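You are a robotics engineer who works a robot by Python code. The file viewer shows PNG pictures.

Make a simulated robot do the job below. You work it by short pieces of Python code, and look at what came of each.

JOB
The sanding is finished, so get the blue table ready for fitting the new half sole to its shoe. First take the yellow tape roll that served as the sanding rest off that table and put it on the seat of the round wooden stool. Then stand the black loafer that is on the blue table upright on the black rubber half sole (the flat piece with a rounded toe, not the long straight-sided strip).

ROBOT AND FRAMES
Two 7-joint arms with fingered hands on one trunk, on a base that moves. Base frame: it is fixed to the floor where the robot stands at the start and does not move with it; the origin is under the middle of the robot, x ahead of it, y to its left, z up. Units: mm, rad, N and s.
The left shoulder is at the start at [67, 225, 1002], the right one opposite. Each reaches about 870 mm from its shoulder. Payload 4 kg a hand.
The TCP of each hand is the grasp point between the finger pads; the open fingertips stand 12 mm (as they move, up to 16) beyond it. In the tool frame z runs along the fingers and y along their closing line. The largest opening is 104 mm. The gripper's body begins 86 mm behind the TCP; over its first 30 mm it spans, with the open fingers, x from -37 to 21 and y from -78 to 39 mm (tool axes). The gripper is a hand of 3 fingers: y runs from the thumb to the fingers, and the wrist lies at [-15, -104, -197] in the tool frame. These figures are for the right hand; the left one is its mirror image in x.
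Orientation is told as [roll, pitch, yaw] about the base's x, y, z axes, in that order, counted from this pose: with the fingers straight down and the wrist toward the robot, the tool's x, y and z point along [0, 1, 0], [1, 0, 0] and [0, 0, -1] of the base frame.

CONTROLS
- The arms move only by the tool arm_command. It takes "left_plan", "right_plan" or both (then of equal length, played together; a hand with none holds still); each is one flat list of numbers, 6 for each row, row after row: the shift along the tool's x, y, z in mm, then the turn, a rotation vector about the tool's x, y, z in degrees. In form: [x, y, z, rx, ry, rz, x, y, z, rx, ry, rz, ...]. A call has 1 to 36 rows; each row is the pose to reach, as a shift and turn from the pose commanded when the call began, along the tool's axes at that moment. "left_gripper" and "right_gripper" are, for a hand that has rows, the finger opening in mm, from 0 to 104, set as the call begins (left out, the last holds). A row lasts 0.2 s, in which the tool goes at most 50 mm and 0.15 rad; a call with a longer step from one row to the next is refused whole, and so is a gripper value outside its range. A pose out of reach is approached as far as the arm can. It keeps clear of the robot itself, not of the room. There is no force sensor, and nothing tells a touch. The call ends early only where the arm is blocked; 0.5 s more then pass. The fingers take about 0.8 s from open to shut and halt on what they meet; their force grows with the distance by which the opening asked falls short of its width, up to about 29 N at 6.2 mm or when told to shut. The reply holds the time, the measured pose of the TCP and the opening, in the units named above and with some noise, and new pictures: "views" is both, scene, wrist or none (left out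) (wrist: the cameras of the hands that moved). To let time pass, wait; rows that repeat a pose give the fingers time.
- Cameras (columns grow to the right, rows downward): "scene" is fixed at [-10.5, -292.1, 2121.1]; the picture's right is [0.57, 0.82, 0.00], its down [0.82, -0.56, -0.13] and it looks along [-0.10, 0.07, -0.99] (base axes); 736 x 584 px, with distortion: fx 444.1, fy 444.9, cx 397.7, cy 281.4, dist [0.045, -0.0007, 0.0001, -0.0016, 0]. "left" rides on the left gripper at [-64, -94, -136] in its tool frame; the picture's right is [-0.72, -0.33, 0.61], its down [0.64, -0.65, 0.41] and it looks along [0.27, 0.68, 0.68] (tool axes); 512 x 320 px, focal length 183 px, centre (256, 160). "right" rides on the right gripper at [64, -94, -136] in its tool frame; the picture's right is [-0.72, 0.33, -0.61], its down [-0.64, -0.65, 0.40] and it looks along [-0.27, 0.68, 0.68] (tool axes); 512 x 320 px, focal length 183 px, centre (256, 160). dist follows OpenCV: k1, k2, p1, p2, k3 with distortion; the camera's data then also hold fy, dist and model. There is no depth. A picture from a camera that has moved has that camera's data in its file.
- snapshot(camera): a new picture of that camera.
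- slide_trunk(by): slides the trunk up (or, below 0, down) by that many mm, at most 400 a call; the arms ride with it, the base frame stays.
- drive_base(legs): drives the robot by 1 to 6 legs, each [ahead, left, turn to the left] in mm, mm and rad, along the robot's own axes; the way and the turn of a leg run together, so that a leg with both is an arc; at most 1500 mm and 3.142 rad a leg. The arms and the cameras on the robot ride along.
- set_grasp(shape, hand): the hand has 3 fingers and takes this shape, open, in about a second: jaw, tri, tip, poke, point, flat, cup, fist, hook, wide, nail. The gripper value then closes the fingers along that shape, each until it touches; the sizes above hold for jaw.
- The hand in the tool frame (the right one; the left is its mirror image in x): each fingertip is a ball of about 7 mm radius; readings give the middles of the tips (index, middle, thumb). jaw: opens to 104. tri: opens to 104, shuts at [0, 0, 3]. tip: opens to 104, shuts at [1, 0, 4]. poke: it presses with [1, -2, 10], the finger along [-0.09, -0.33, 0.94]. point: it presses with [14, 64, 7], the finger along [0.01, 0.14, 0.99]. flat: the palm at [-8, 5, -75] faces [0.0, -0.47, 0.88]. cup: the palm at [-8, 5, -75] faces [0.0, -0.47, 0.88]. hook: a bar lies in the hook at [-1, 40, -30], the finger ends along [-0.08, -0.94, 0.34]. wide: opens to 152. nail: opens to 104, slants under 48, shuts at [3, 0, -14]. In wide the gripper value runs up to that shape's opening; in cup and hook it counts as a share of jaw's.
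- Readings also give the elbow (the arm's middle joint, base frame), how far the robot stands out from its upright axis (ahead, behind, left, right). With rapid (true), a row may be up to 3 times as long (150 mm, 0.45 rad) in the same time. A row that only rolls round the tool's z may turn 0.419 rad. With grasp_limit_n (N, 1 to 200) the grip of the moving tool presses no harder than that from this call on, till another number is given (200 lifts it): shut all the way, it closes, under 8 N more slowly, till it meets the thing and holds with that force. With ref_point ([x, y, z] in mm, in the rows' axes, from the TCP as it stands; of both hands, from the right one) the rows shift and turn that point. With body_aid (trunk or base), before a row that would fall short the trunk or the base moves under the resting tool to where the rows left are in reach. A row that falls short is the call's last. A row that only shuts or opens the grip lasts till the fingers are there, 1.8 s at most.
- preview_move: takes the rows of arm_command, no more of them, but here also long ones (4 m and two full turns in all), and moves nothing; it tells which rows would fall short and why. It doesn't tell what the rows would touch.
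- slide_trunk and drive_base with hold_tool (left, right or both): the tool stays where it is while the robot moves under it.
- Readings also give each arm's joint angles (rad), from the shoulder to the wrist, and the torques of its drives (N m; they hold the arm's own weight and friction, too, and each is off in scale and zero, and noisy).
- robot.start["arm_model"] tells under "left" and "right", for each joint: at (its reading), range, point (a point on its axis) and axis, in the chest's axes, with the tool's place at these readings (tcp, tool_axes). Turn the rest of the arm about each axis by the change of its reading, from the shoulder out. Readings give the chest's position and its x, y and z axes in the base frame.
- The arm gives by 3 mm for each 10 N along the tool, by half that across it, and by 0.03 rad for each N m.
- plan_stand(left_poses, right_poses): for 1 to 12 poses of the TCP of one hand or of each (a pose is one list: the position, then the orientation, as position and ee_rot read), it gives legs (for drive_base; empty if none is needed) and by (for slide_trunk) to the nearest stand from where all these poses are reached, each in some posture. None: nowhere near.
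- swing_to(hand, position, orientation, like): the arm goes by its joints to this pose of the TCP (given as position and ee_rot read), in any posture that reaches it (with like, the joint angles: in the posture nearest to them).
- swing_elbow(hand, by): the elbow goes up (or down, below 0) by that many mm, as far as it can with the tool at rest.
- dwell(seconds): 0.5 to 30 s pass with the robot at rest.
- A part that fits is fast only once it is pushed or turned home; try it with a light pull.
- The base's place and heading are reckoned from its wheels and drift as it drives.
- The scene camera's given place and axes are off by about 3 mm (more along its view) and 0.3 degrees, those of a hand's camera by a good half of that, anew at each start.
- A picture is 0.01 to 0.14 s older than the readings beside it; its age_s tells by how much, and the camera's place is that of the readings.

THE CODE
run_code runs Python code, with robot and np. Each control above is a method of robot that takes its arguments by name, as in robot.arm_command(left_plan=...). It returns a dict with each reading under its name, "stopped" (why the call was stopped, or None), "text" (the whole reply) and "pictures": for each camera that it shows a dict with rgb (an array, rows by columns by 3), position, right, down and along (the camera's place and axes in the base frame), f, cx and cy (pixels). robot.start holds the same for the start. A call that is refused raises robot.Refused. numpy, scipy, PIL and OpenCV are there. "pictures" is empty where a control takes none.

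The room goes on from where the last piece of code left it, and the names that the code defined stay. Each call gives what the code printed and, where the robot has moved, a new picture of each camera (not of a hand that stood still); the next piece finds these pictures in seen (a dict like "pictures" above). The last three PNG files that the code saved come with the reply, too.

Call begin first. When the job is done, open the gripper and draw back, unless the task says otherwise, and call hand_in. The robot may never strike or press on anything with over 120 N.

Request:
begin()

```text
The code runs in /workdir/runs/start0.
clock: 0.0
left_position: [405.2, 291.8, 724.9]
left_ee_rot: [-0.001, 0.001, -0.002]
left_finger_gap: 103.4
left_shape: jaw
left_fingertips: [[-6.3, 58.0, 2.6], [10.2, 58.8, 4.3], [-0.3, -58.9, 2.3]]
left_joint angles: [-0.138, 0.67, 0.11, 2.503, 0.569, -1.621, 0.435]
left_joint torques: [6.12, 4.91, 5.36, 3.37, -0.16, 0.54, 0.01]
left_elbow: [52.9, 427.1, 753.2]
right_position: [493.4, -121.1, 743.6]
right_ee_rot: [0.001, 0.002, -0.001]
right_finger_gap: 103.6
right_shape: jaw
right_fingertips: [[6.3, 58.1, 2.9], [-11.3, 58.4, 4.6], [-0.2, -58.3, 1.4]]
right_joint angles: [0.506, 0.613, -0.536, 2.264, 0.386, -1.801, 0.904]
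right_joint torques: [10.9, 3.75, 5.26, 4.57, -0.64, 0.37, 0.23]
right_elbow: [252.2, -382.9, 781.8]
trunk travel left (down, up): [-417.0, 523.0]
robot x, y, heading: [1.5, -2.0, -0.0]
stands out: [571.0, 305.0, 505.0, 457.0]
chest position: [2.5, 1.1, 1001.2]
chest axes: [[1.0, 0.0, -0.0017], [0.0, 1.0, -0.0005], [0.0017, 0.0005, 1.0]]
at 0 s; pictures: scene, right, left
```

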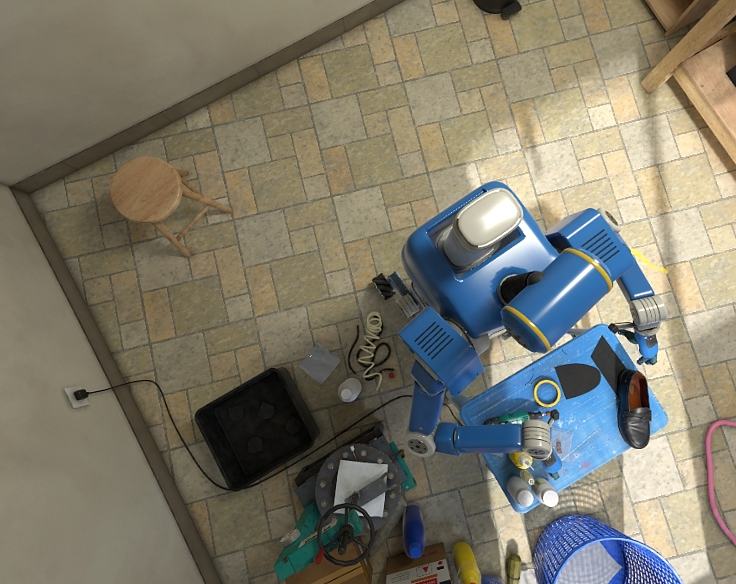

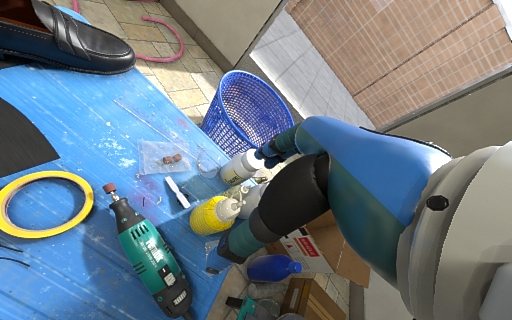

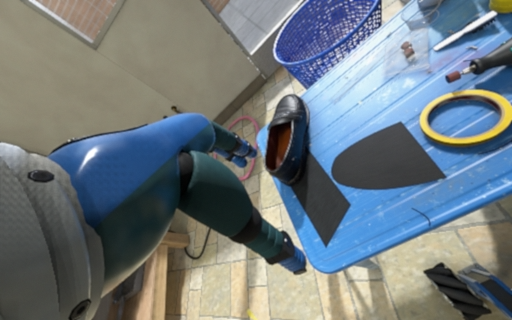

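```python
import cv2, numpy as np
from PIL import Image
S=robot.start
print(S.keys())
for k,v in S['pictures'].items():
    print(k,{a:(b if a!='rgb' else b.shape) for a,b in v.items()})
print(S['arm_model'])
def save(pic,name,box=None,sc=3):
    im=pic['rgb'] if isinstance(pic,dict) else pic
    if box: im=im[box[1]:box[3],box[0]:box[2]]
    im=cv2.resize(im,None,fx=sc,fy=sc,interpolation=cv2.INTER_CUBIC)
    Image.fromarray(im).save(name)
save(S['pictures']['scene'],'a.png',(440,300,700,540),4)
save(S['pictures']['right'],'b.png',None,2.5)
save(S['pictures']['left'],'c.png',None,2.5)
```

```text
dict_keys(['stopped', 'text', 'clock', 'left_position', 'left_ee_rot', 'left_finger_gap', 'left_shape', 'left_fingertips', 'left_joint angles', 'left_joint torques', 'left_elbow', 'right_position', 'right_ee_rot', 'right_finger_gap', 'right_shape', 'right_fingertips', 'right_joint angles', 'right_joint torques', 'right_elbow', 'trunk travel left (down, up)', 'robot x, y, heading', 'stands out', 'chest position', 'chest axes', 'pictures', 'arm_model'])
scene {'position': array([ -10.5, -292.1, 2121.1]), 'right': array([0.5658, 0.8245, 0.    ]), 'down': array([ 0.818 , -0.5613, -0.1257]), 'along': array([-0.1036,  0.0711, -0.9921]), 'f': 444.1, 'cx': 397.7, 'cy': 281.4, 'fy': 444.9, 'dist': array([ 0.045 , -0.0007,  0.0001, -0.0016,  0.    ]), 'model': 'radial', 'age_s': 0.028, 'rgb': (584, 736, 3)}
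right {'position': array([399.6, -58.6, 880.5]), 'right': array([ 0.3274, -0.7185,  0.6135]), 'down': array([-0.6533, -0.6413, -0.4023]), 'along': array([ 0.6826, -0.2692, -0.6794]), 'f': 183.0, 'cx': 256.0, 'cy': 160.0, 'age_s': 0.024, 'rgb': (320, 512, 3)}
left {'position': array([312.3, 227.2, 860.5]), 'right': array([-0.3265, -0.72  , -0.6124]), 'down': array([-0.6531,  0.6402, -0.4045]), 'along': array([ 0.6833,  0.2679, -0.6792]), 'f': 183.0, 'cx': 256.0, 'cy': 160.0, 'age_s': 0.029, 'rgb': (320, 512, 3)}
{'left': {'at': [-0.13701, 0.67003, 0.11013, 2.5021, 0.56828, -1.62054, 0.43476], 'range': [[-1.15192, 2.96706], [-0.40143, 2.56563], [-2.56563, 2.56563], [0.03491, 2.51327], [-2.86234, 2.86234], [-2.00713, 2.00713], [-3.00197, 3.00197]], 'point': [[68.3, 154.5, 1.1], [65.5, 224.4, 1.3], [53.4, 283.8, -73.2], [54.8, 426.2, -248.6], [147.3, 397.2, -203.9], [297.9, 305.6, -76.3], [331.1, 305.6, -120.2]], 'axis': [[0.0005, -0.9552, -0.296], [0.9908, 0.0404, -0.1288], [0.1261, -0.6188, 0.7754], [0.0609, -0.7753, -0.6286], [-0.692, 0.4211, -0.5864], [-0.3358, -0.9068, -0.2548], [-0.6038, -0.0004, 0.7972]], 'slides': [False, False, False, False, False, False, False], 'tcp': [402.8, 290.6, -273.3], 'tool_axes': [[0.0001, 1.0, 0.0006], [1.0, -0.0001, 0.0025], [0.0025, 0.0006, -1.0]]}, 'right': {'at': [0.5058, 0.61244, -0.53512, 2.26352, 0.38572, -1.80118, 0.90373], 'range': [[-1.15192, 2.96706], [-0.40143, 2.56563], [-2.56563, 2.56563], [0.03491, 2.51327], [-2.86234, 2.86234], [-2.00713, 2.00713], [-3.00197, 3.00197]], 'point': [[68.3, -155.5, 0.9], [78.3, -224.8, 3.4], [122.7, -276.5, -64.2], [251.1, -380.9, -218.2], [312.7, -304.6, -176.1], [387.1, -138.2, -57.3], [420.3, -138.2, -101.1]], 'axis': [[-0.0005, -0.9555, 0.295], [-0.874, -0.1429, -0.4644], [0.4622, -0.5392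, -0.704], [0.3168, -0.6411, 0.699], [0.3422, 0.7646, 0.5461], [0.6264, -0.6189, 0.474], [0.6037, 0.0005, -0.7972]], 'slides': [False, False, False, False, False, False, False], 'tcp': [492.0, -123.0, -254.2], 'tool_axes': [[0.0, 1.0, 0.0006], [1.0, 0.0, 0.0024], [0.0024, 0.0006, -1.0]]}}
at 0 s; pictures: a.png, b.png, c.png
```

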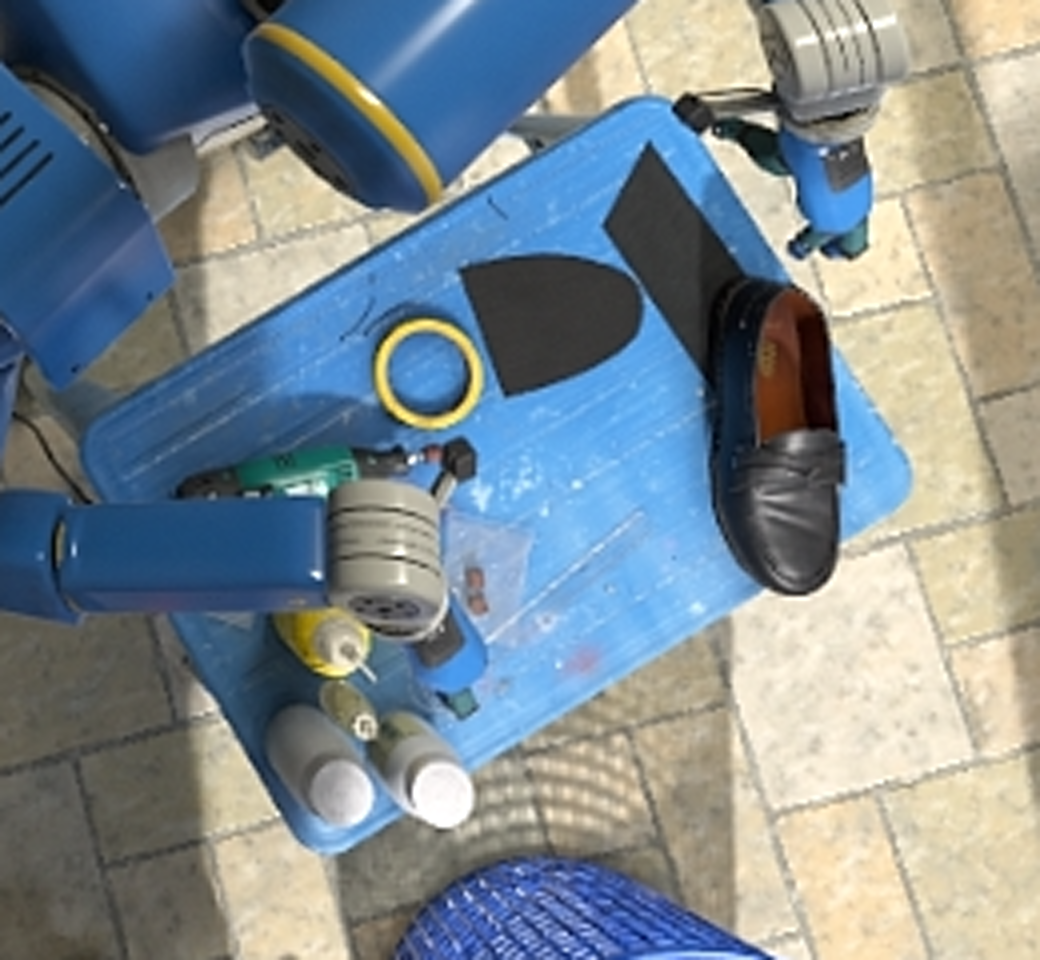

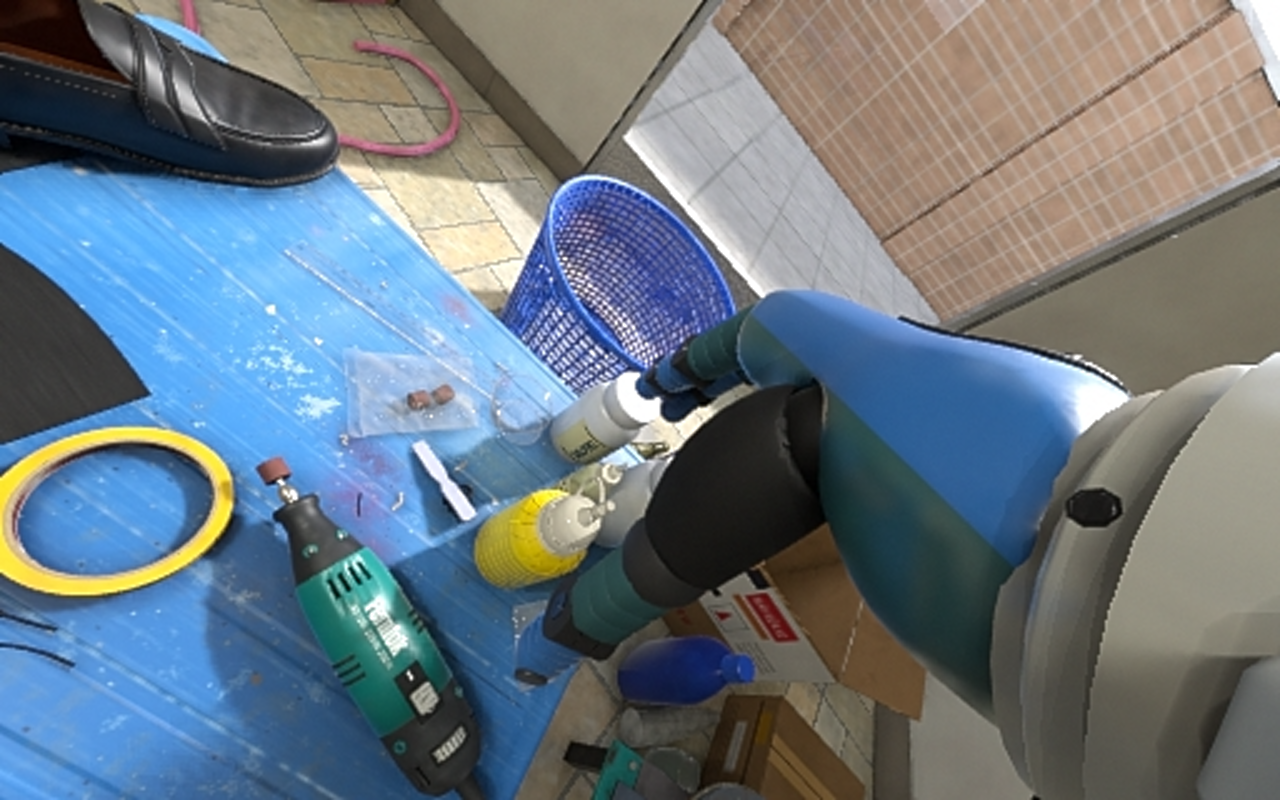

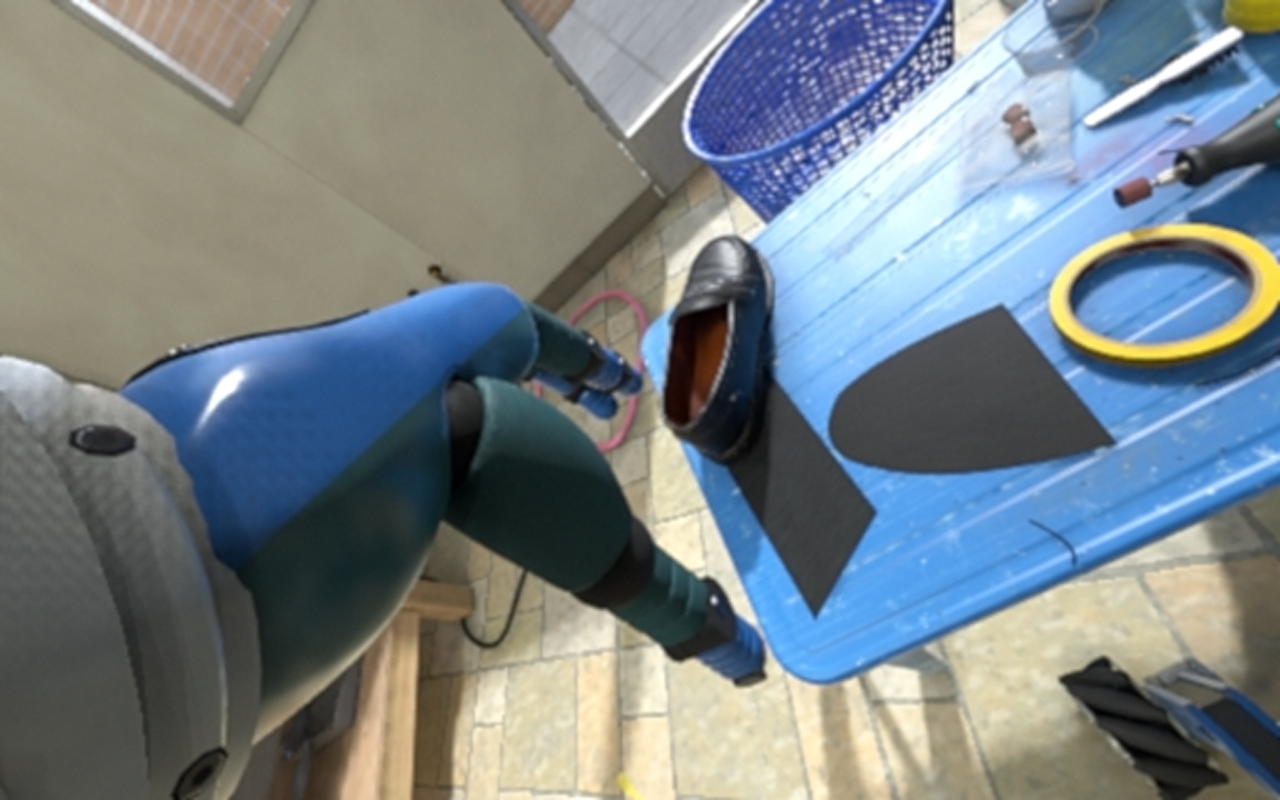

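```python
from scipy.spatial.transform import Rotation as Rot
def ray(p,uv):
    u,v=uv
    fy=p.get('fy',p['f'])
    if 'dist' in p:
        K=np.array([[p['f'],0,p['cx']],[0,fy,p['cy']],[0,0,1]])
        x,y=cv2.undistortPoints(np.array([[[u,v]]],float),K,np.array(p['dist'],float))[0,0]
    else:
        x,y=(u-p['cx'])/p['f'],(v-p['cy'])/fy
    d=x*np.array(p['right'])+y*np.array(p['down'])+np.array(p['along'])
    return np.array(p['position'],float),d/np.linalg.norm(d)
def proj(p,X):
    X=np.atleast_2d(np.array(X,float))-np.array(p['position'])
    c=np.stack([X@p['right'],X@p['down'],X@p['along']],1)
    x,y=c[:,0]/c[:,2],c[:,1]/c[:,2]
    if 'dist' in p:
        k1,k2,p1,p2,k3=p['dist'];r2=x*x+y*y;s=1+k1*r2+k2*r2**2+k3*r2**3
        x,y=x*s+2*p1*x*y+p2*(r2+2*x*x),y*s+p1*(r2+2*y*y)+2*p2*x*y
    return np.stack([p['f']*x+p['cx'],p.get('fy',p['f'])*y+p['cy']],1)
def onz(p,uv,z):
    o,d=ray(p,uv);return o+d*(z-o[2])/d[2]
def tri(*obs):
    A=np.zeros((3,3));b=np.zeros(3);rs=[ray(p,uv) for p,uv in obs]
    for o,d in rs:
        M=np.eye(3)-np.outer(d,d);A+=M;b+=M@o
    X=np.linalg.solve(A,b)
    return X.round(1),[round(float(np.linalg.norm(np.cross(X-o,d))),1) for o,d in rs]
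def Z(u,v,sc,ox=0,oy=0): return ((u+.5)/sc-.5+ox,(v+.5)/sc-.5+oy)
P0=S['pictures'];sc0,r0,l0=P0['scene'],P0['right'],P0['left']
s=lambda u,v:(sc0,Z(u,v,4,440,300))
r=lambda u,v:(r0,Z(u,v,2.5))
l=lambda u,v:(l0,Z(u,v,2.5))
print('sole far corner',tri(s(508,396),r(149,396),l(1003,305)),tri(r(149,396),l(1003,305)))
print('sole near corner',tri(s(459,269),l(1115,443)))
print('strip c1',tri(s(651,141),l(816,618)))
print('strip c2',tri(s(604,225),l(876,512)))
print('drum',tri(s(433,454),r(272,470),l(1134,192)))
print('tape centre',tri(s(428,373),r(108,510),l(1168,292)))
print('toe',tri(s(803,592),r(337,143),l(727,238)))
np.set_printoptions(suppress=True,precision=1,linewidth=150)
```

```text
sole far corner (array([497.3,  82.6, 505. ]), [4.0, 3.5, 0.9]) (array([494.9,  84.3, 507.4]), [1.0, 1.0])
sole near corner (array([390.5, 113.4, 494.2]), [1.1, 1.1])
strip c1 (array([397.8, 327. , 486.6]), [1.7, 1.7])
strip c2 (array([434.4, 245.5, 487.7]), [0.4, 0.4])
drum (array([493.1,  -3.2, 528.4]), [5.8, 5.8, 0.3])
tape centre (array([437. ,  36.6, 519.2]), [7.2, 5.6, 2.4])
toe (array([756.4, 180.6, 520.7]), [5.3, 6.1, 3.4])
at 0 s; pictures: none, as the robot has not moved
```

```python
save(sc0,'a.png',(60,120,460,460),3)
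save(sc0,'b.png',(360,0,736,340),3)
for n,uv in dict(c1=(655,95),c2=(78,440),c3=(325,858),c4=(918,480),tape=(428,373),tapeL=(373,373),tapeR=(484,373),tapeT=(428,318),tapeB=(428,429),s1=(508,396),s2=(459,269),stoe=(642,300),toolend=(180,490),toolmid=(300,470)).items():
    print(n,onz(*s(*uv),505))
for z in (450,550,650): print(onz(sc0,(146,188),z),onz(sc0,(111,188),z),onz(sc0,(181,188),z))
for uv in [(232,212),(190,255),(385,285),(410,305),(372,315),(320,360),(350,390),(280,370),(320,430),(650,265),(645,90),(500,15),(20,190),(380,15),(130,420)]: print(uv,onz(sc0,uv,0))
```

```text
c1 [364.5 347.9 505. ]
c2 [ 318.3 -254.8  505. ]
c3 [ 713.  -280.5  505. ]
c4 [751.5 327.8 505. ]
tape [445.2  33.6 505. ]
tapeL [418.2  -6.3 505. ]
tapeR [472.7  74.3 505. ]
tapeT [407.5  62.3 505. ]
tapeB [483.3   4.7 505. ]
s1 [500.   79.6 505. ]
s2 [388.9 110.7 505. ]
stoe [500.3 227.2 505. ]
toolend [ 403.  -205.6  505. ]
toolmid [ 448.4 -108.8  505. ]
[-1026.2  -762.3   450. ] [-1098.1  -869.7   450. ] [-953.4 -653.9  450. ]
[-965.4 -734.2  550. ] [-1033.   -835.1   550. ] [-897.  -632.2  550. ]
[-904.7 -706.1  650. ] [-967.9 -800.5  650. ] [-840.6 -610.6  650. ]
(232, 212) [-968.6 -612.5    0. ]
(190, 255) [-900.3 -888.8    0. ]
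(385, 285) [-252.2 -200.3    0. ]
(410, 305) [-105.1 -155.8    0. ]
(372, 315) [-168.4 -332.2    0. ]
(320, 360) [-132.2 -650.6    0. ]
(350, 390) [  61.8 -610.6    0. ]
(280, 370) [-199.5 -828.4    0. ]
(320, 430) [ 132.2 -821.8    0. ]
(650, 265) [385.5 899.2   0. ]
(645, 90) [-325.3 1422.2    0. ]
(500, 15) [-1065.8  1068.4     0. ]
(20, 190) [-1613.1 -1376.4     0. ]
(380, 15) [-1414.9   563.2     0. ]
(130, 420) [ -396.8 -1498.3     0. ]
at 0 s; pictures: a.png, b.png
```

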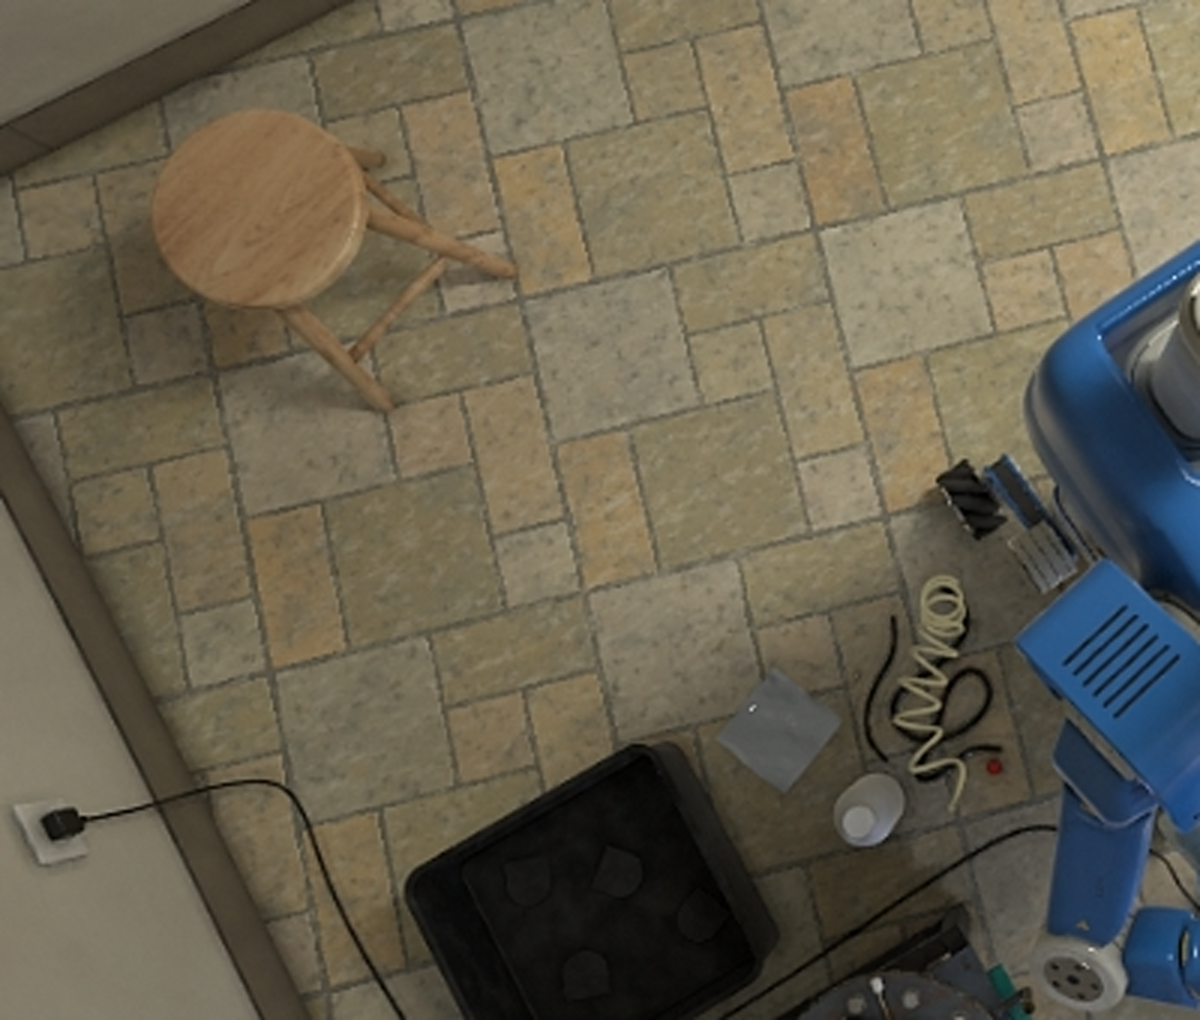

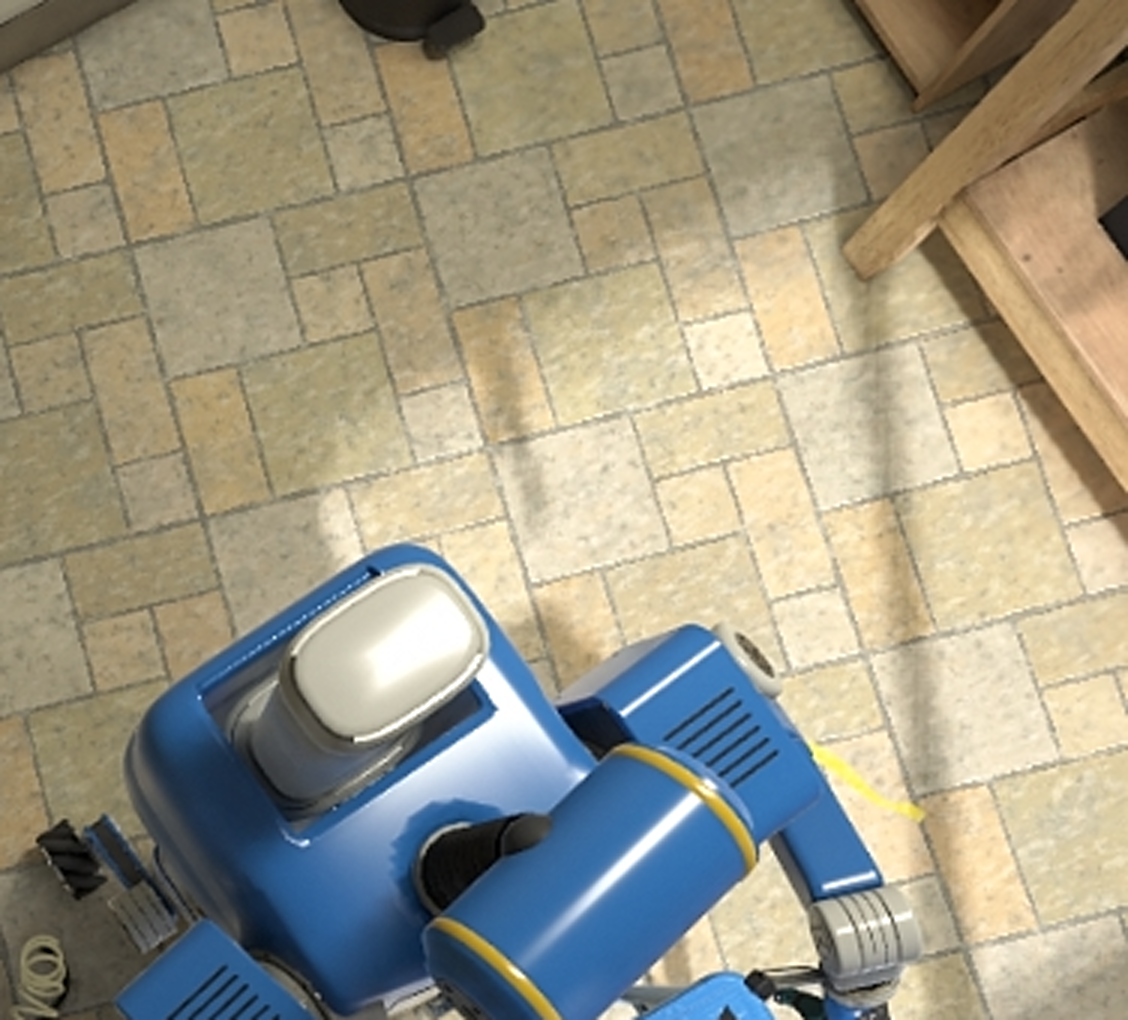

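```python
R0=np.array([[0,1,0],[1,0,0],[0,0,-1.]])
def RM(rpy): return Rot.from_euler('xyz',rpy).as_matrix()@R0
def RPY(R): return Rot.from_matrix(R@R0.T).as_euler('xyz')
st=dict(S)
def upd(o):
    global st
    st={**st,**{k:v for k,v in o.items()}}
    if o.get('stopped'): print('STOPPED',o['stopped'])
    return o
def pose(h): return np.array(st[h+'_position'],float),RM(st[h+'_ee_rot'])
def rows(h,wps,step=35,astep=0.11):
    p0,Ra=pose(h);out=[];pp,Rp=p0,Ra
    for p,R in wps:
        p=np.array(p,float)
        if R is None:R=Rp
        rv=Rot.from_matrix(Rp.T@R).as_rotvec()
        n=int(max(1,np.ceil(np.linalg.norm(p-pp)/step),np.ceil(np.linalg.norm(rv)/astep)))
        for i in range(1,n+1):
            q=pp+(p-pp)*i/n;Q=Rp@Rot.from_rotvec(rv*i/n).as_matrix()
            out+=list(Ra.T@(q-p0))+list(np.degrees(Rot.from_matrix(Ra.T@Q).as_rotvec()))
        pp,Rp=p,R
    return [float(x) for x in out]
def show(h):
    print(h,np.array(st[h+'_position']),np.round(np.degrees(st[h+'_ee_rot']),1),'gap',st[h+'_finger_gap'],'elbow',st[h+'_elbow'],'q',st[h+'_joint angles'])
def go(h,p,R=None,grip=None,step=35,astep=0.11,via=(),**kw):
    pl=rows(h,list(via)+[(p,R)],step,astep)
    a={h+'_plan':pl}
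    if grip is not None:a[h+'_gripper']=grip
    o=upd(robot.arm_command(**a,**kw));show(h)
    e=np.array(st[h+'_position'])-np.array(p)
    if np.linalg.norm(e)>4: print('  ERR',e,o['text'][:400])
    return o
def prev(h,p,R=None,via=()):
    o=robot.preview_move(**{h+'_plan':rows(h,list(via)+[(p,R)],100,0.4)});print(o['text']);return o
def grip(h,g,n=1,**kw):
    o=upd(robot.arm_command(**{h+'_plan':[0.]*6*n,h+'_gripper':g},**kw));show(h);print(st[h+'_fingertips']);return o
def snap(c): 
    o=robot.snapshot(camera=c);return o['pictures'][c]
def deg(r,p,y): return RM(np.radians([r,p,y]))
prev('right',[440,0,660],deg(0,0,0),via=[([440,0,745],None)])
o=go('right',[440,0,660],deg(0,0,0),via=[([440,0,745],None)])
print(o['text'])
r1=snap('right');save(r1,'a.png',None,2.5)
```

```text
every row is in reach
right fingertips at the last pose, as now bent (base frame): [[498.0, 4.0, 659.0], [499.0, -13.0, 658.0], [381.0, -2.0, 660.0]]
right [440.7  -3.  663.8] [-0.1  0.1 -0.1] gap 103.6 elbow [264.2, -313.5, 758.4] q [0.562, 0.421, -0.981, 2.152, 0.113, -1.792, 1.204]
  ERR [ 0.7 -3.   3.8] clock: 2.5
left_position: [405.3, 292.3, 725.0]
left_ee_rot: [-0.003, 0.001, -0.002]
left_finger_gap: 103.4
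left_shape: jaw
left_fingertips: [[-6.3, 58.0, 2.6], [10.2, 58.8, 4.3], [-0.3, -58.9, 2.3]]
left_joint angles: [-0.136, 0.67, 0.11, 2.501, 0.569, -1.621, 0.435]
left_joint torques: [6.02, 5.14, 5.17, 3.32, -0.15, 0.52, 0.04]
left_elbow: [56.3, 427.8, 754.3]
right_position: [440.7, -3.0, 663.
clock: 2.5
left_position: [405.3, 292.3, 725.0]
left_ee_rot: [-0.003, 0.001, -0.002]
left_finger_gap: 103.4
left_shape: jaw
left_fingertips: [[-6.3, 58.0, 2.6], [10.2, 58.8, 4.3], [-0.3, -58.9, 2.3]]
left_joint angles: [-0.136, 0.67, 0.11, 2.501, 0.569, -1.621, 0.435]
left_joint torques: [6.02, 5.14, 5.17, 3.32, -0.15, 0.52, 0.04]
left_elbow: [56.3, 427.8, 754.3]
right_position: [440.7, -3.0, 663.8]
right_ee_rot: [-0.001, 0.002, -0.001]
right_finger_gap: 103.6
right_shape: jaw
right_fingertips: [[6.3, 58.1, 2.9], [-11.3, 58.4, 4.6], [-0.2, -58.3, 1.4]]
right_joint angles: [0.562, 0.421, -0.981, 2.152, 0.113, -1.792, 1.204]
right_joint torques: [10.71, -0.21, 5.19, 5.52, -0.63, 0.18, 0.19]
right_elbow: [264.2, -313.5, 758.4]
right joints allow a turn about the tool's z of: [0.349, -4.538]
trunk travel left (down, up): [-417.0, 523.0]
robot x, y, heading: [1.5, -2.0, -0.0]
stands out: [517.0, 305.0, 505.0, 383.0]
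chest position: [2.4, 1.6, 1001.6]
chest axes: [[1.0, 0.0, -0.0016], [0.0, 1.0, -0.001], [0.0016, 0.001, 1.0]]
at 2 s; pictures: scene, right, a.png
```

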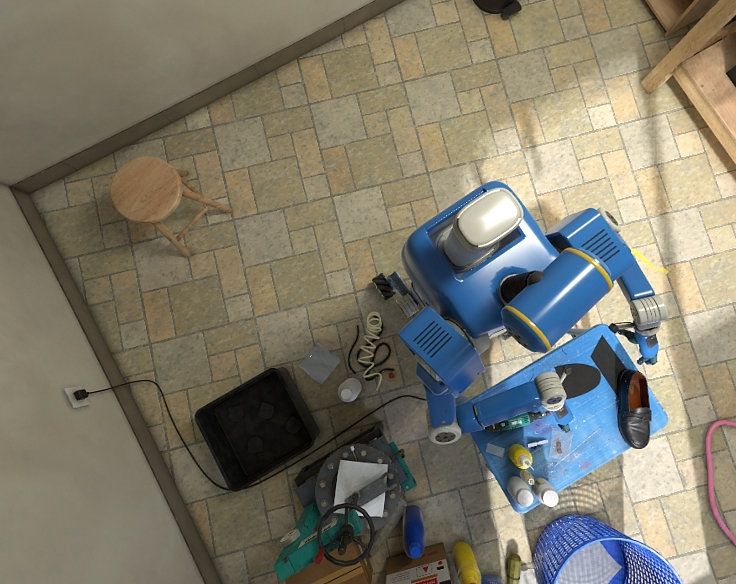

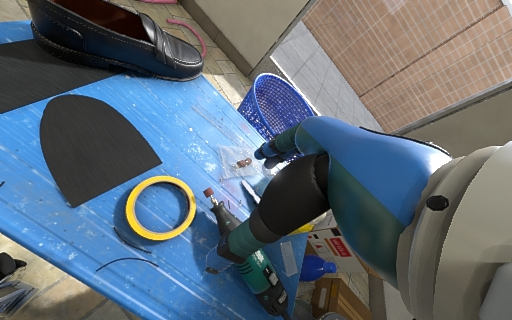

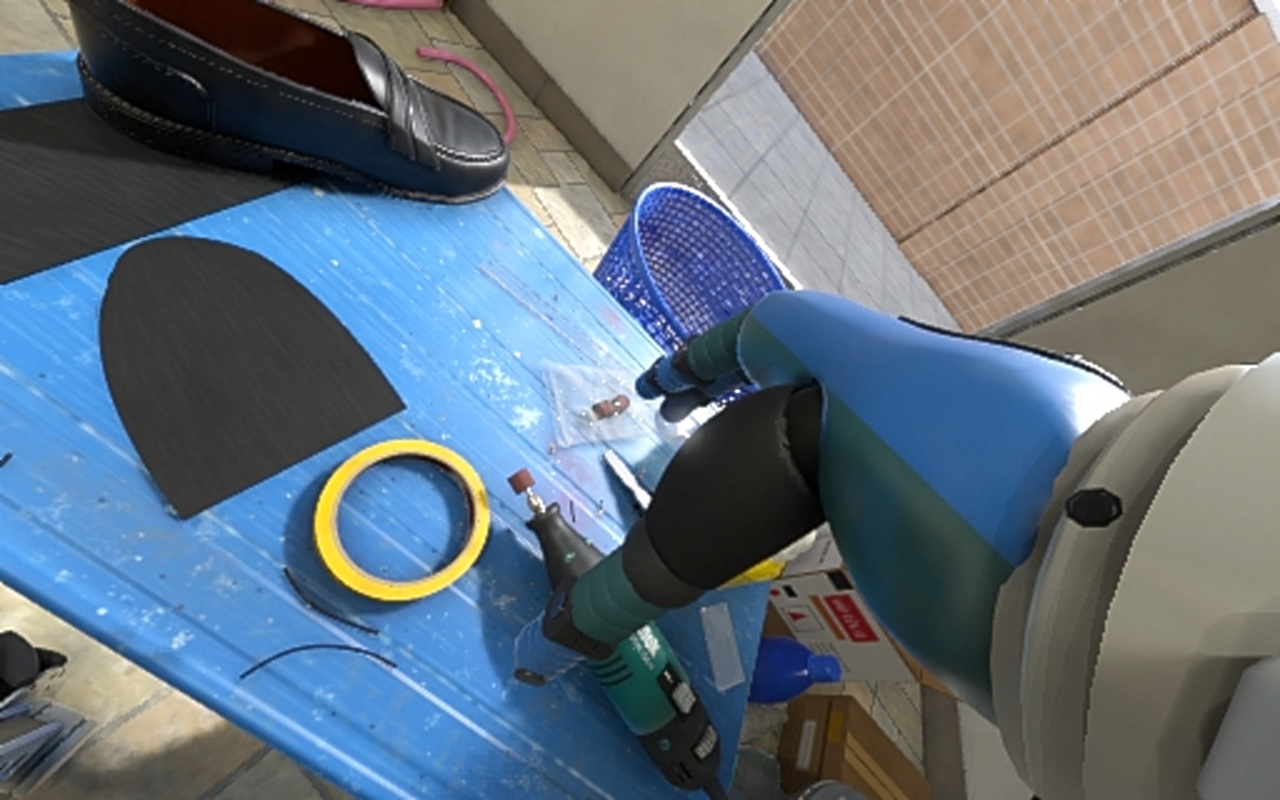

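```python
rr1=lambda u,v:(r1,Z(u,v,2.5))
print('sole far',tri(r(149,396),l(1003,305),rr1(405,407)))
print('sole near',tri(l(1115,443),rr1(184,518)))
print('drum',tri(r(272,470),l(1134,192),rr1(521,481)))
print('offcut end',tri(r(73,665),rr1(395,666)), tri(r(55,629),rr1(377,632)))
from scipy.optimize import least_squares
def ymask(p,c,rad):
    hsv=cv2.cvtColor(p['rgb'],cv2.COLOR_RGB2HSV)
    m=((hsv[...,0]>15)&(hsv[...,0]<35)&(hsv[...,1]>110)&(hsv[...,2]>120)).astype(np.uint8)
    yy,xx=np.indices(m.shape);m[(xx-c[0])**2+(yy-c[1])**2>rad**2]=0
    return m
def fitc(P):
    A=np.c_[2*P[:,:2],np.ones(len(P))];x=np.linalg.lstsq(A,(P[:,:2]**2).sum(1),rcond=None)[0]
    R=np.sqrt(x[2]+x[0]**2+x[1]**2);return x[:2],R,np.std(np.linalg.norm(P[:,:2]-x[:2],axis=1))
for nm,p,c in (('r0',r0,(44,204)),('r1',r1,(160,208)),('l0',l0,(468,117))):
    m=ymask(p,c,56)
    cs,h=cv2.findContours(m,cv2.RETR_CCOMP,cv2.CHAIN_APPROX_NONE)
    cs=sorted(cs,key=len)[::-1][:2]
    for z in (510,515,520,525):
        print(nm,z,[fitc(np.array([onz(p,q[0],z) for q in c_ if 0<q[0][0]<511])) for c_ in cs])
save(r1,'a.png',(100,150,230,260),8)
save(l0,'b.png',(400,60,512,170),8)
```

```text
sole far (array([494.6,  85.5, 507.8]), [1.8, 1.2, 2.1])
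sole near (array([385.7, 119.3, 512.8]), [0.2, 0.2])
drum (array([489.2,   2.2, 533.6]), [1.0, 1.5, 2.2])
offcut end (array([377.2,  -0.9, 499.6]), [0.7, 0.7]) (array([386. ,  17.3, 500.2]), [0.7, 0.7])
r0 510 [(array([440.1,  42. ]), np.float64(45.143599103947224), np.float64(0.47237607625457156)), (array([440.9,  42.6]), np.float64(39.2968856637547), np.float64(0.4082189712092488))]
r0 515 [(array([439.6,  40.7]), np.float64(44.534373744915634), np.float64(0.46600123042117564)), (array([440.4,  41.2]), np.float64(38.76656332011608), np.float64(0.40270994325770704))]
r0 520 [(array([439.1,  39.3]), np.float64(43.925148385891134), np.float64(0.45962638458778066)), (array([439.8,  39.8]), np.float64(38.236240976475514), np.float64(0.3972009153061654))]
r0 525 [(array([438.5,  38. ]), np.float64(43.315923026863366), np.float64(0.4532515387543859)), (array([439.3,  38.5]), np.float64(37.70591863283715), np.float64(0.3916918873546254))]
r1 510 [(array([441.2,  43.1]), np.float64(44.90955273126299), np.float64(0.5445153414202845)), (array([442.5,  42.9]), np.float64(39.46735676418169), np.float64(0.3847221822063066))]
r1 515 [(array([439.6,  43.4]), np.float64(44.134715727613944), np.float64(0.5351206667926113)), (array([440.9,  43.2]), np.float64(38.78641548115861), np.float64(0.37808446339667434))]
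r1 520 [(array([438. ,  43.7]), np.float64(43.35987872396961), np.float64(0.5257259921649272)), (array([439.2,  43.5]), np.float64(38.10547419812957), np.float64(0.37144674458704185))]
r1 525 [(array([436.3,  44. ]), np.float64(42.5850417203253), np.float64(0.5163313175372529)), (array([437.6,  43.8]), np.float64(37.42453291510416), np.float64(0.3648090257774082))]
l0 510 [(array([443.7,  35.8]), np.float64(43.210947594759425), np.float64(2.922339218787473))]
l0 515 [(array([441.8,  38.5]), np.float64(42.59452894147997), np.float64(2.880651070158673))]
l0 520 [(array([439.9,  41.2]), np.float64(41.978110288201854), np.float64(2.8389629215300882))]
l0 525 [(array([438. ,  43.9]), np.float64(41.3616916349241), np.float64(2.797274772901701))]
at 2 s; pictures: a.png, b.png
```

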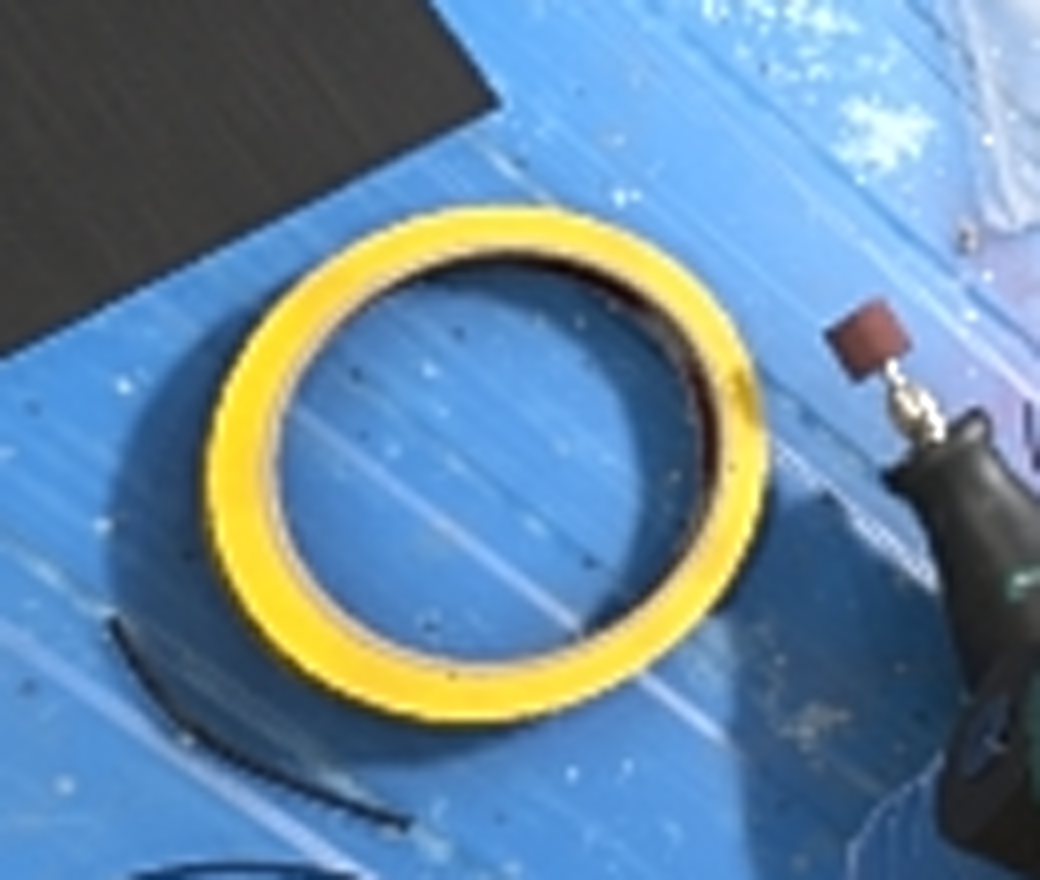

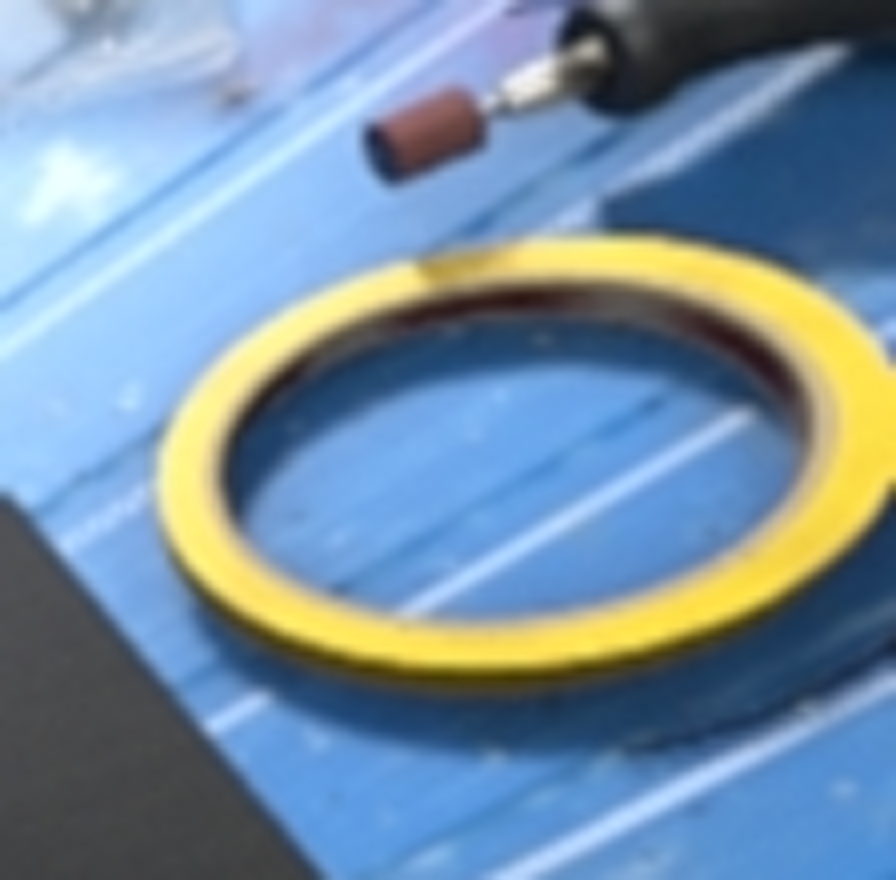

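```python
def show(h):
    print(h,np.array(st[h+'_position']),np.round(np.degrees(st[h+'_ee_rot']),1),'gap',st[h+'_finger_gap'],'elbow',st[h+'_elbow'],'q',st[h+'_joint angles'])
def go(h,p,R=None,grip=None,step=35,astep=0.11,via=(),hold=1,**kw):
    pl=rows(h,list(via)+[(p,R)],step,astep)
    pl=pl+pl[-6:]*hold
    a={h+'_plan':pl}
    if grip is not None:a[h+'_gripper']=grip
    o=upd(robot.arm_command(**a,**kw));show(h)
    e=np.array(st[h+'_position'])-np.array(p)
    if np.linalg.norm(e)>3: print('  ERR',e)
    return o
def tips(h):
    p,R=pose(h);return p+np.array(st[h+'_fingertips'])@R.T
o=go('right',[482,46,580],deg(0,0,5),grip=32)
print(st['right_fingertips'],tips('right'))
r2=snap('right');save(r2,'a.png',None,2.5)
def ortho(p,z,x0,x1,y0,y1,res=1.):
    xs=np.arange(x1,x0,-res);ys=np.arange(y1,y0,-res)
    X,Y=np.meshgrid(xs,ys,indexing='ij')
    uv=proj(p,np.c_[X.ravel(),Y.ravel(),np.full(X.size,z)]).astype(np.float32).reshape(*X.shape,2)
    return cv2.remap(p['rgb'],uv[...,0],uv[...,1],cv2.INTER_CUBIC)
def hp(im):
    g=im[...,0].astype(np.float32);return cv2.GaussianBlur(g,(0,0),1.5)-cv2.GaussianBlur(g,(0,0),7)
def sweep(a,b,box,zs):
    out=[]
    for z in zs:
        A,B=hp(ortho(a,z,*box)),hp(ortho(b,z,*box));out.append(np.corrcoef(A.ravel(),B.ravel())[0,1])
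    i=int(np.argmax(out));return zs[i],round(out[i],2)
zs=np.arange(490,520,1.)
for a,b in ((r0,r1),(r0,r2),(r1,r2),(l0,r2),(l0,r0),(l0,r1)):
    print(sweep(a,b,(500,640,40,160),zs),sweep(a,b,(420,560,95,220),zs))
```

```text
right [483.4  46.5 579.6] [-0.2 -0.4  5. ] gap 33.5 elbow [270.6, -278.6, 750.6] q [0.59, 0.318, -1.079, 1.789, 0.061, -1.477, 1.187]
[[5.6, 21.2, 3.6], [-11.2, 22.3, 4.2], [0.0, -23.3, 3.2]] [[504.1  53.9 576.1]
 [506.6  37.3 575.6]
 [460.2  44.5 576.2]]
(np.float64(502.0), np.float64(0.8)) (np.float64(503.0), np.float64(0.45))
(np.float64(496.0), np.float64(0.52)) (np.float64(499.0), np.float64(0.42))
(np.float64(490.0), np.float64(0.9)) (np.float64(490.0), np.float64(0.88))
(np.float64(519.0), np.float64(0.01)) (np.float64(519.0), np.float64(0.2))
(np.float64(506.0), np.float64(0.08)) (np.float64(510.0), np.float64(0.17))
(np.float64(511.0), np.float64(0.17)) (np.float64(512.0), np.float64(0.49))
at 4 s; pictures: scene, right, a.png
```

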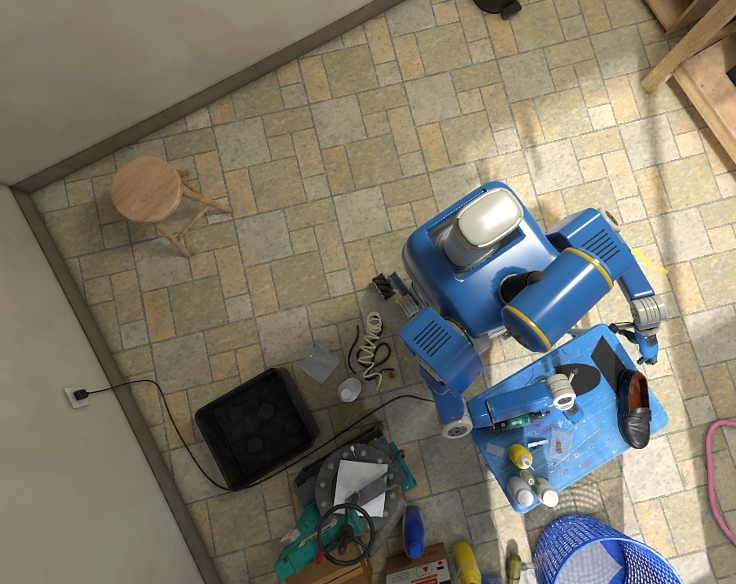

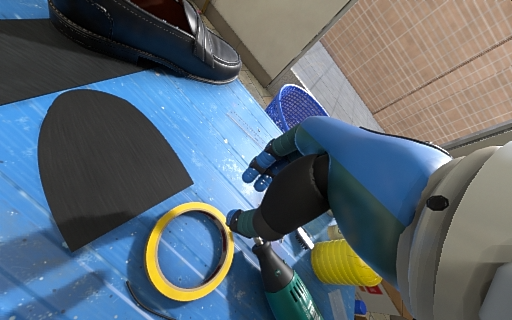

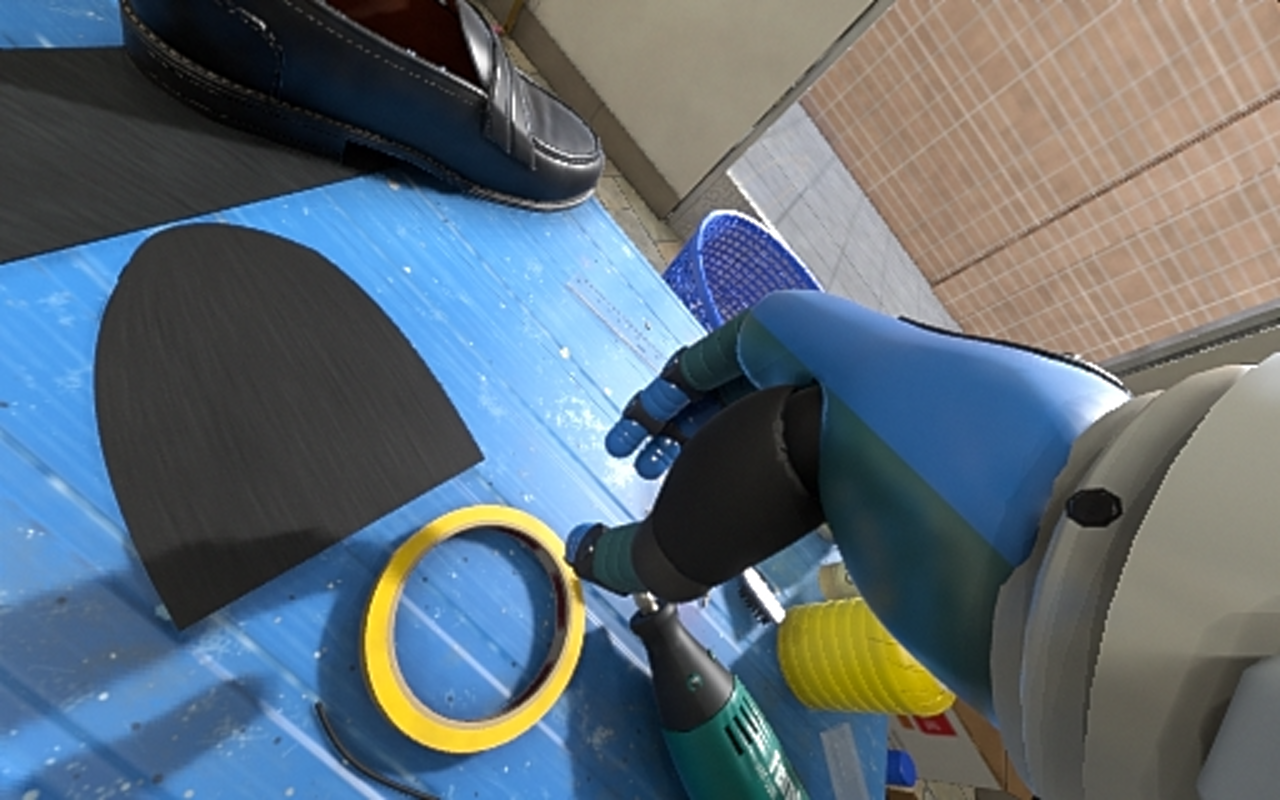

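```python
def ringfit(p,c,rad,zs):
    m=ymask(p,c,rad)
    cs,h=cv2.findContours(m,cv2.RETR_CCOMP,cv2.CHAIN_APPROX_NONE)
    cs=sorted(cs,key=len)[::-1][:2]
    for z in zs:
        print(z,[np.round(np.hstack(fitc(np.array([onz(p,q[0],z) for q in c_ if 0<q[0][0]<511]))),1) for c_ in cs])
ringfit(r2,(190,252),58,(510,515,520))
o=go('right',[482,46,536],deg(0,0,5),step=15)
print(tips('right'),st['right_joint torques'])
r3=snap('right');save(r3,'a.png',(100,100,340,320),4)
ringfit(r3,(210,230),70,(510,515,520))
print(proj(r3,tips('right')))
```

```text
510 [array([440.8,  44.4,  42.5,   3. ]), array([240.2,  14.7, 240.7,   0. ])]
515 [array([439.4,  45.8,  41.5,   2.9]), array([239. ,  15.6, 239.5,   0. ])]
520 [array([437.9,  47.2,  40.4,   2.8]), array([237.8,  16.5, 238.4,   0. ])]
right [479.8  45.8 535.8] [0.2 0.  5.1] gap 31.0 elbow [258.7, -276.5, 744.7] q [0.545, 0.302, -1.11, 1.688, 0.016, -1.367, 1.208]
[[502.1  53.7 532.3]
 [503.   36.6 531.6]
 [456.6  43.7 532.6]] [10.18, -1.54, 4.48, 5.91, -0.71, 0.29, 0.24]
510 [array([440.4,  43. ,  42.5,   3. ])]
515 [array([438.5,  44.8,  41.2,   2.9])]
520 [array([436.7,  46.6,  39.9,   2.8])]
[[251.2 176.3]
 [262.2 186.8]
 [238.1 218.1]]
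at 5 s; pictures: scene, right, a.png
```

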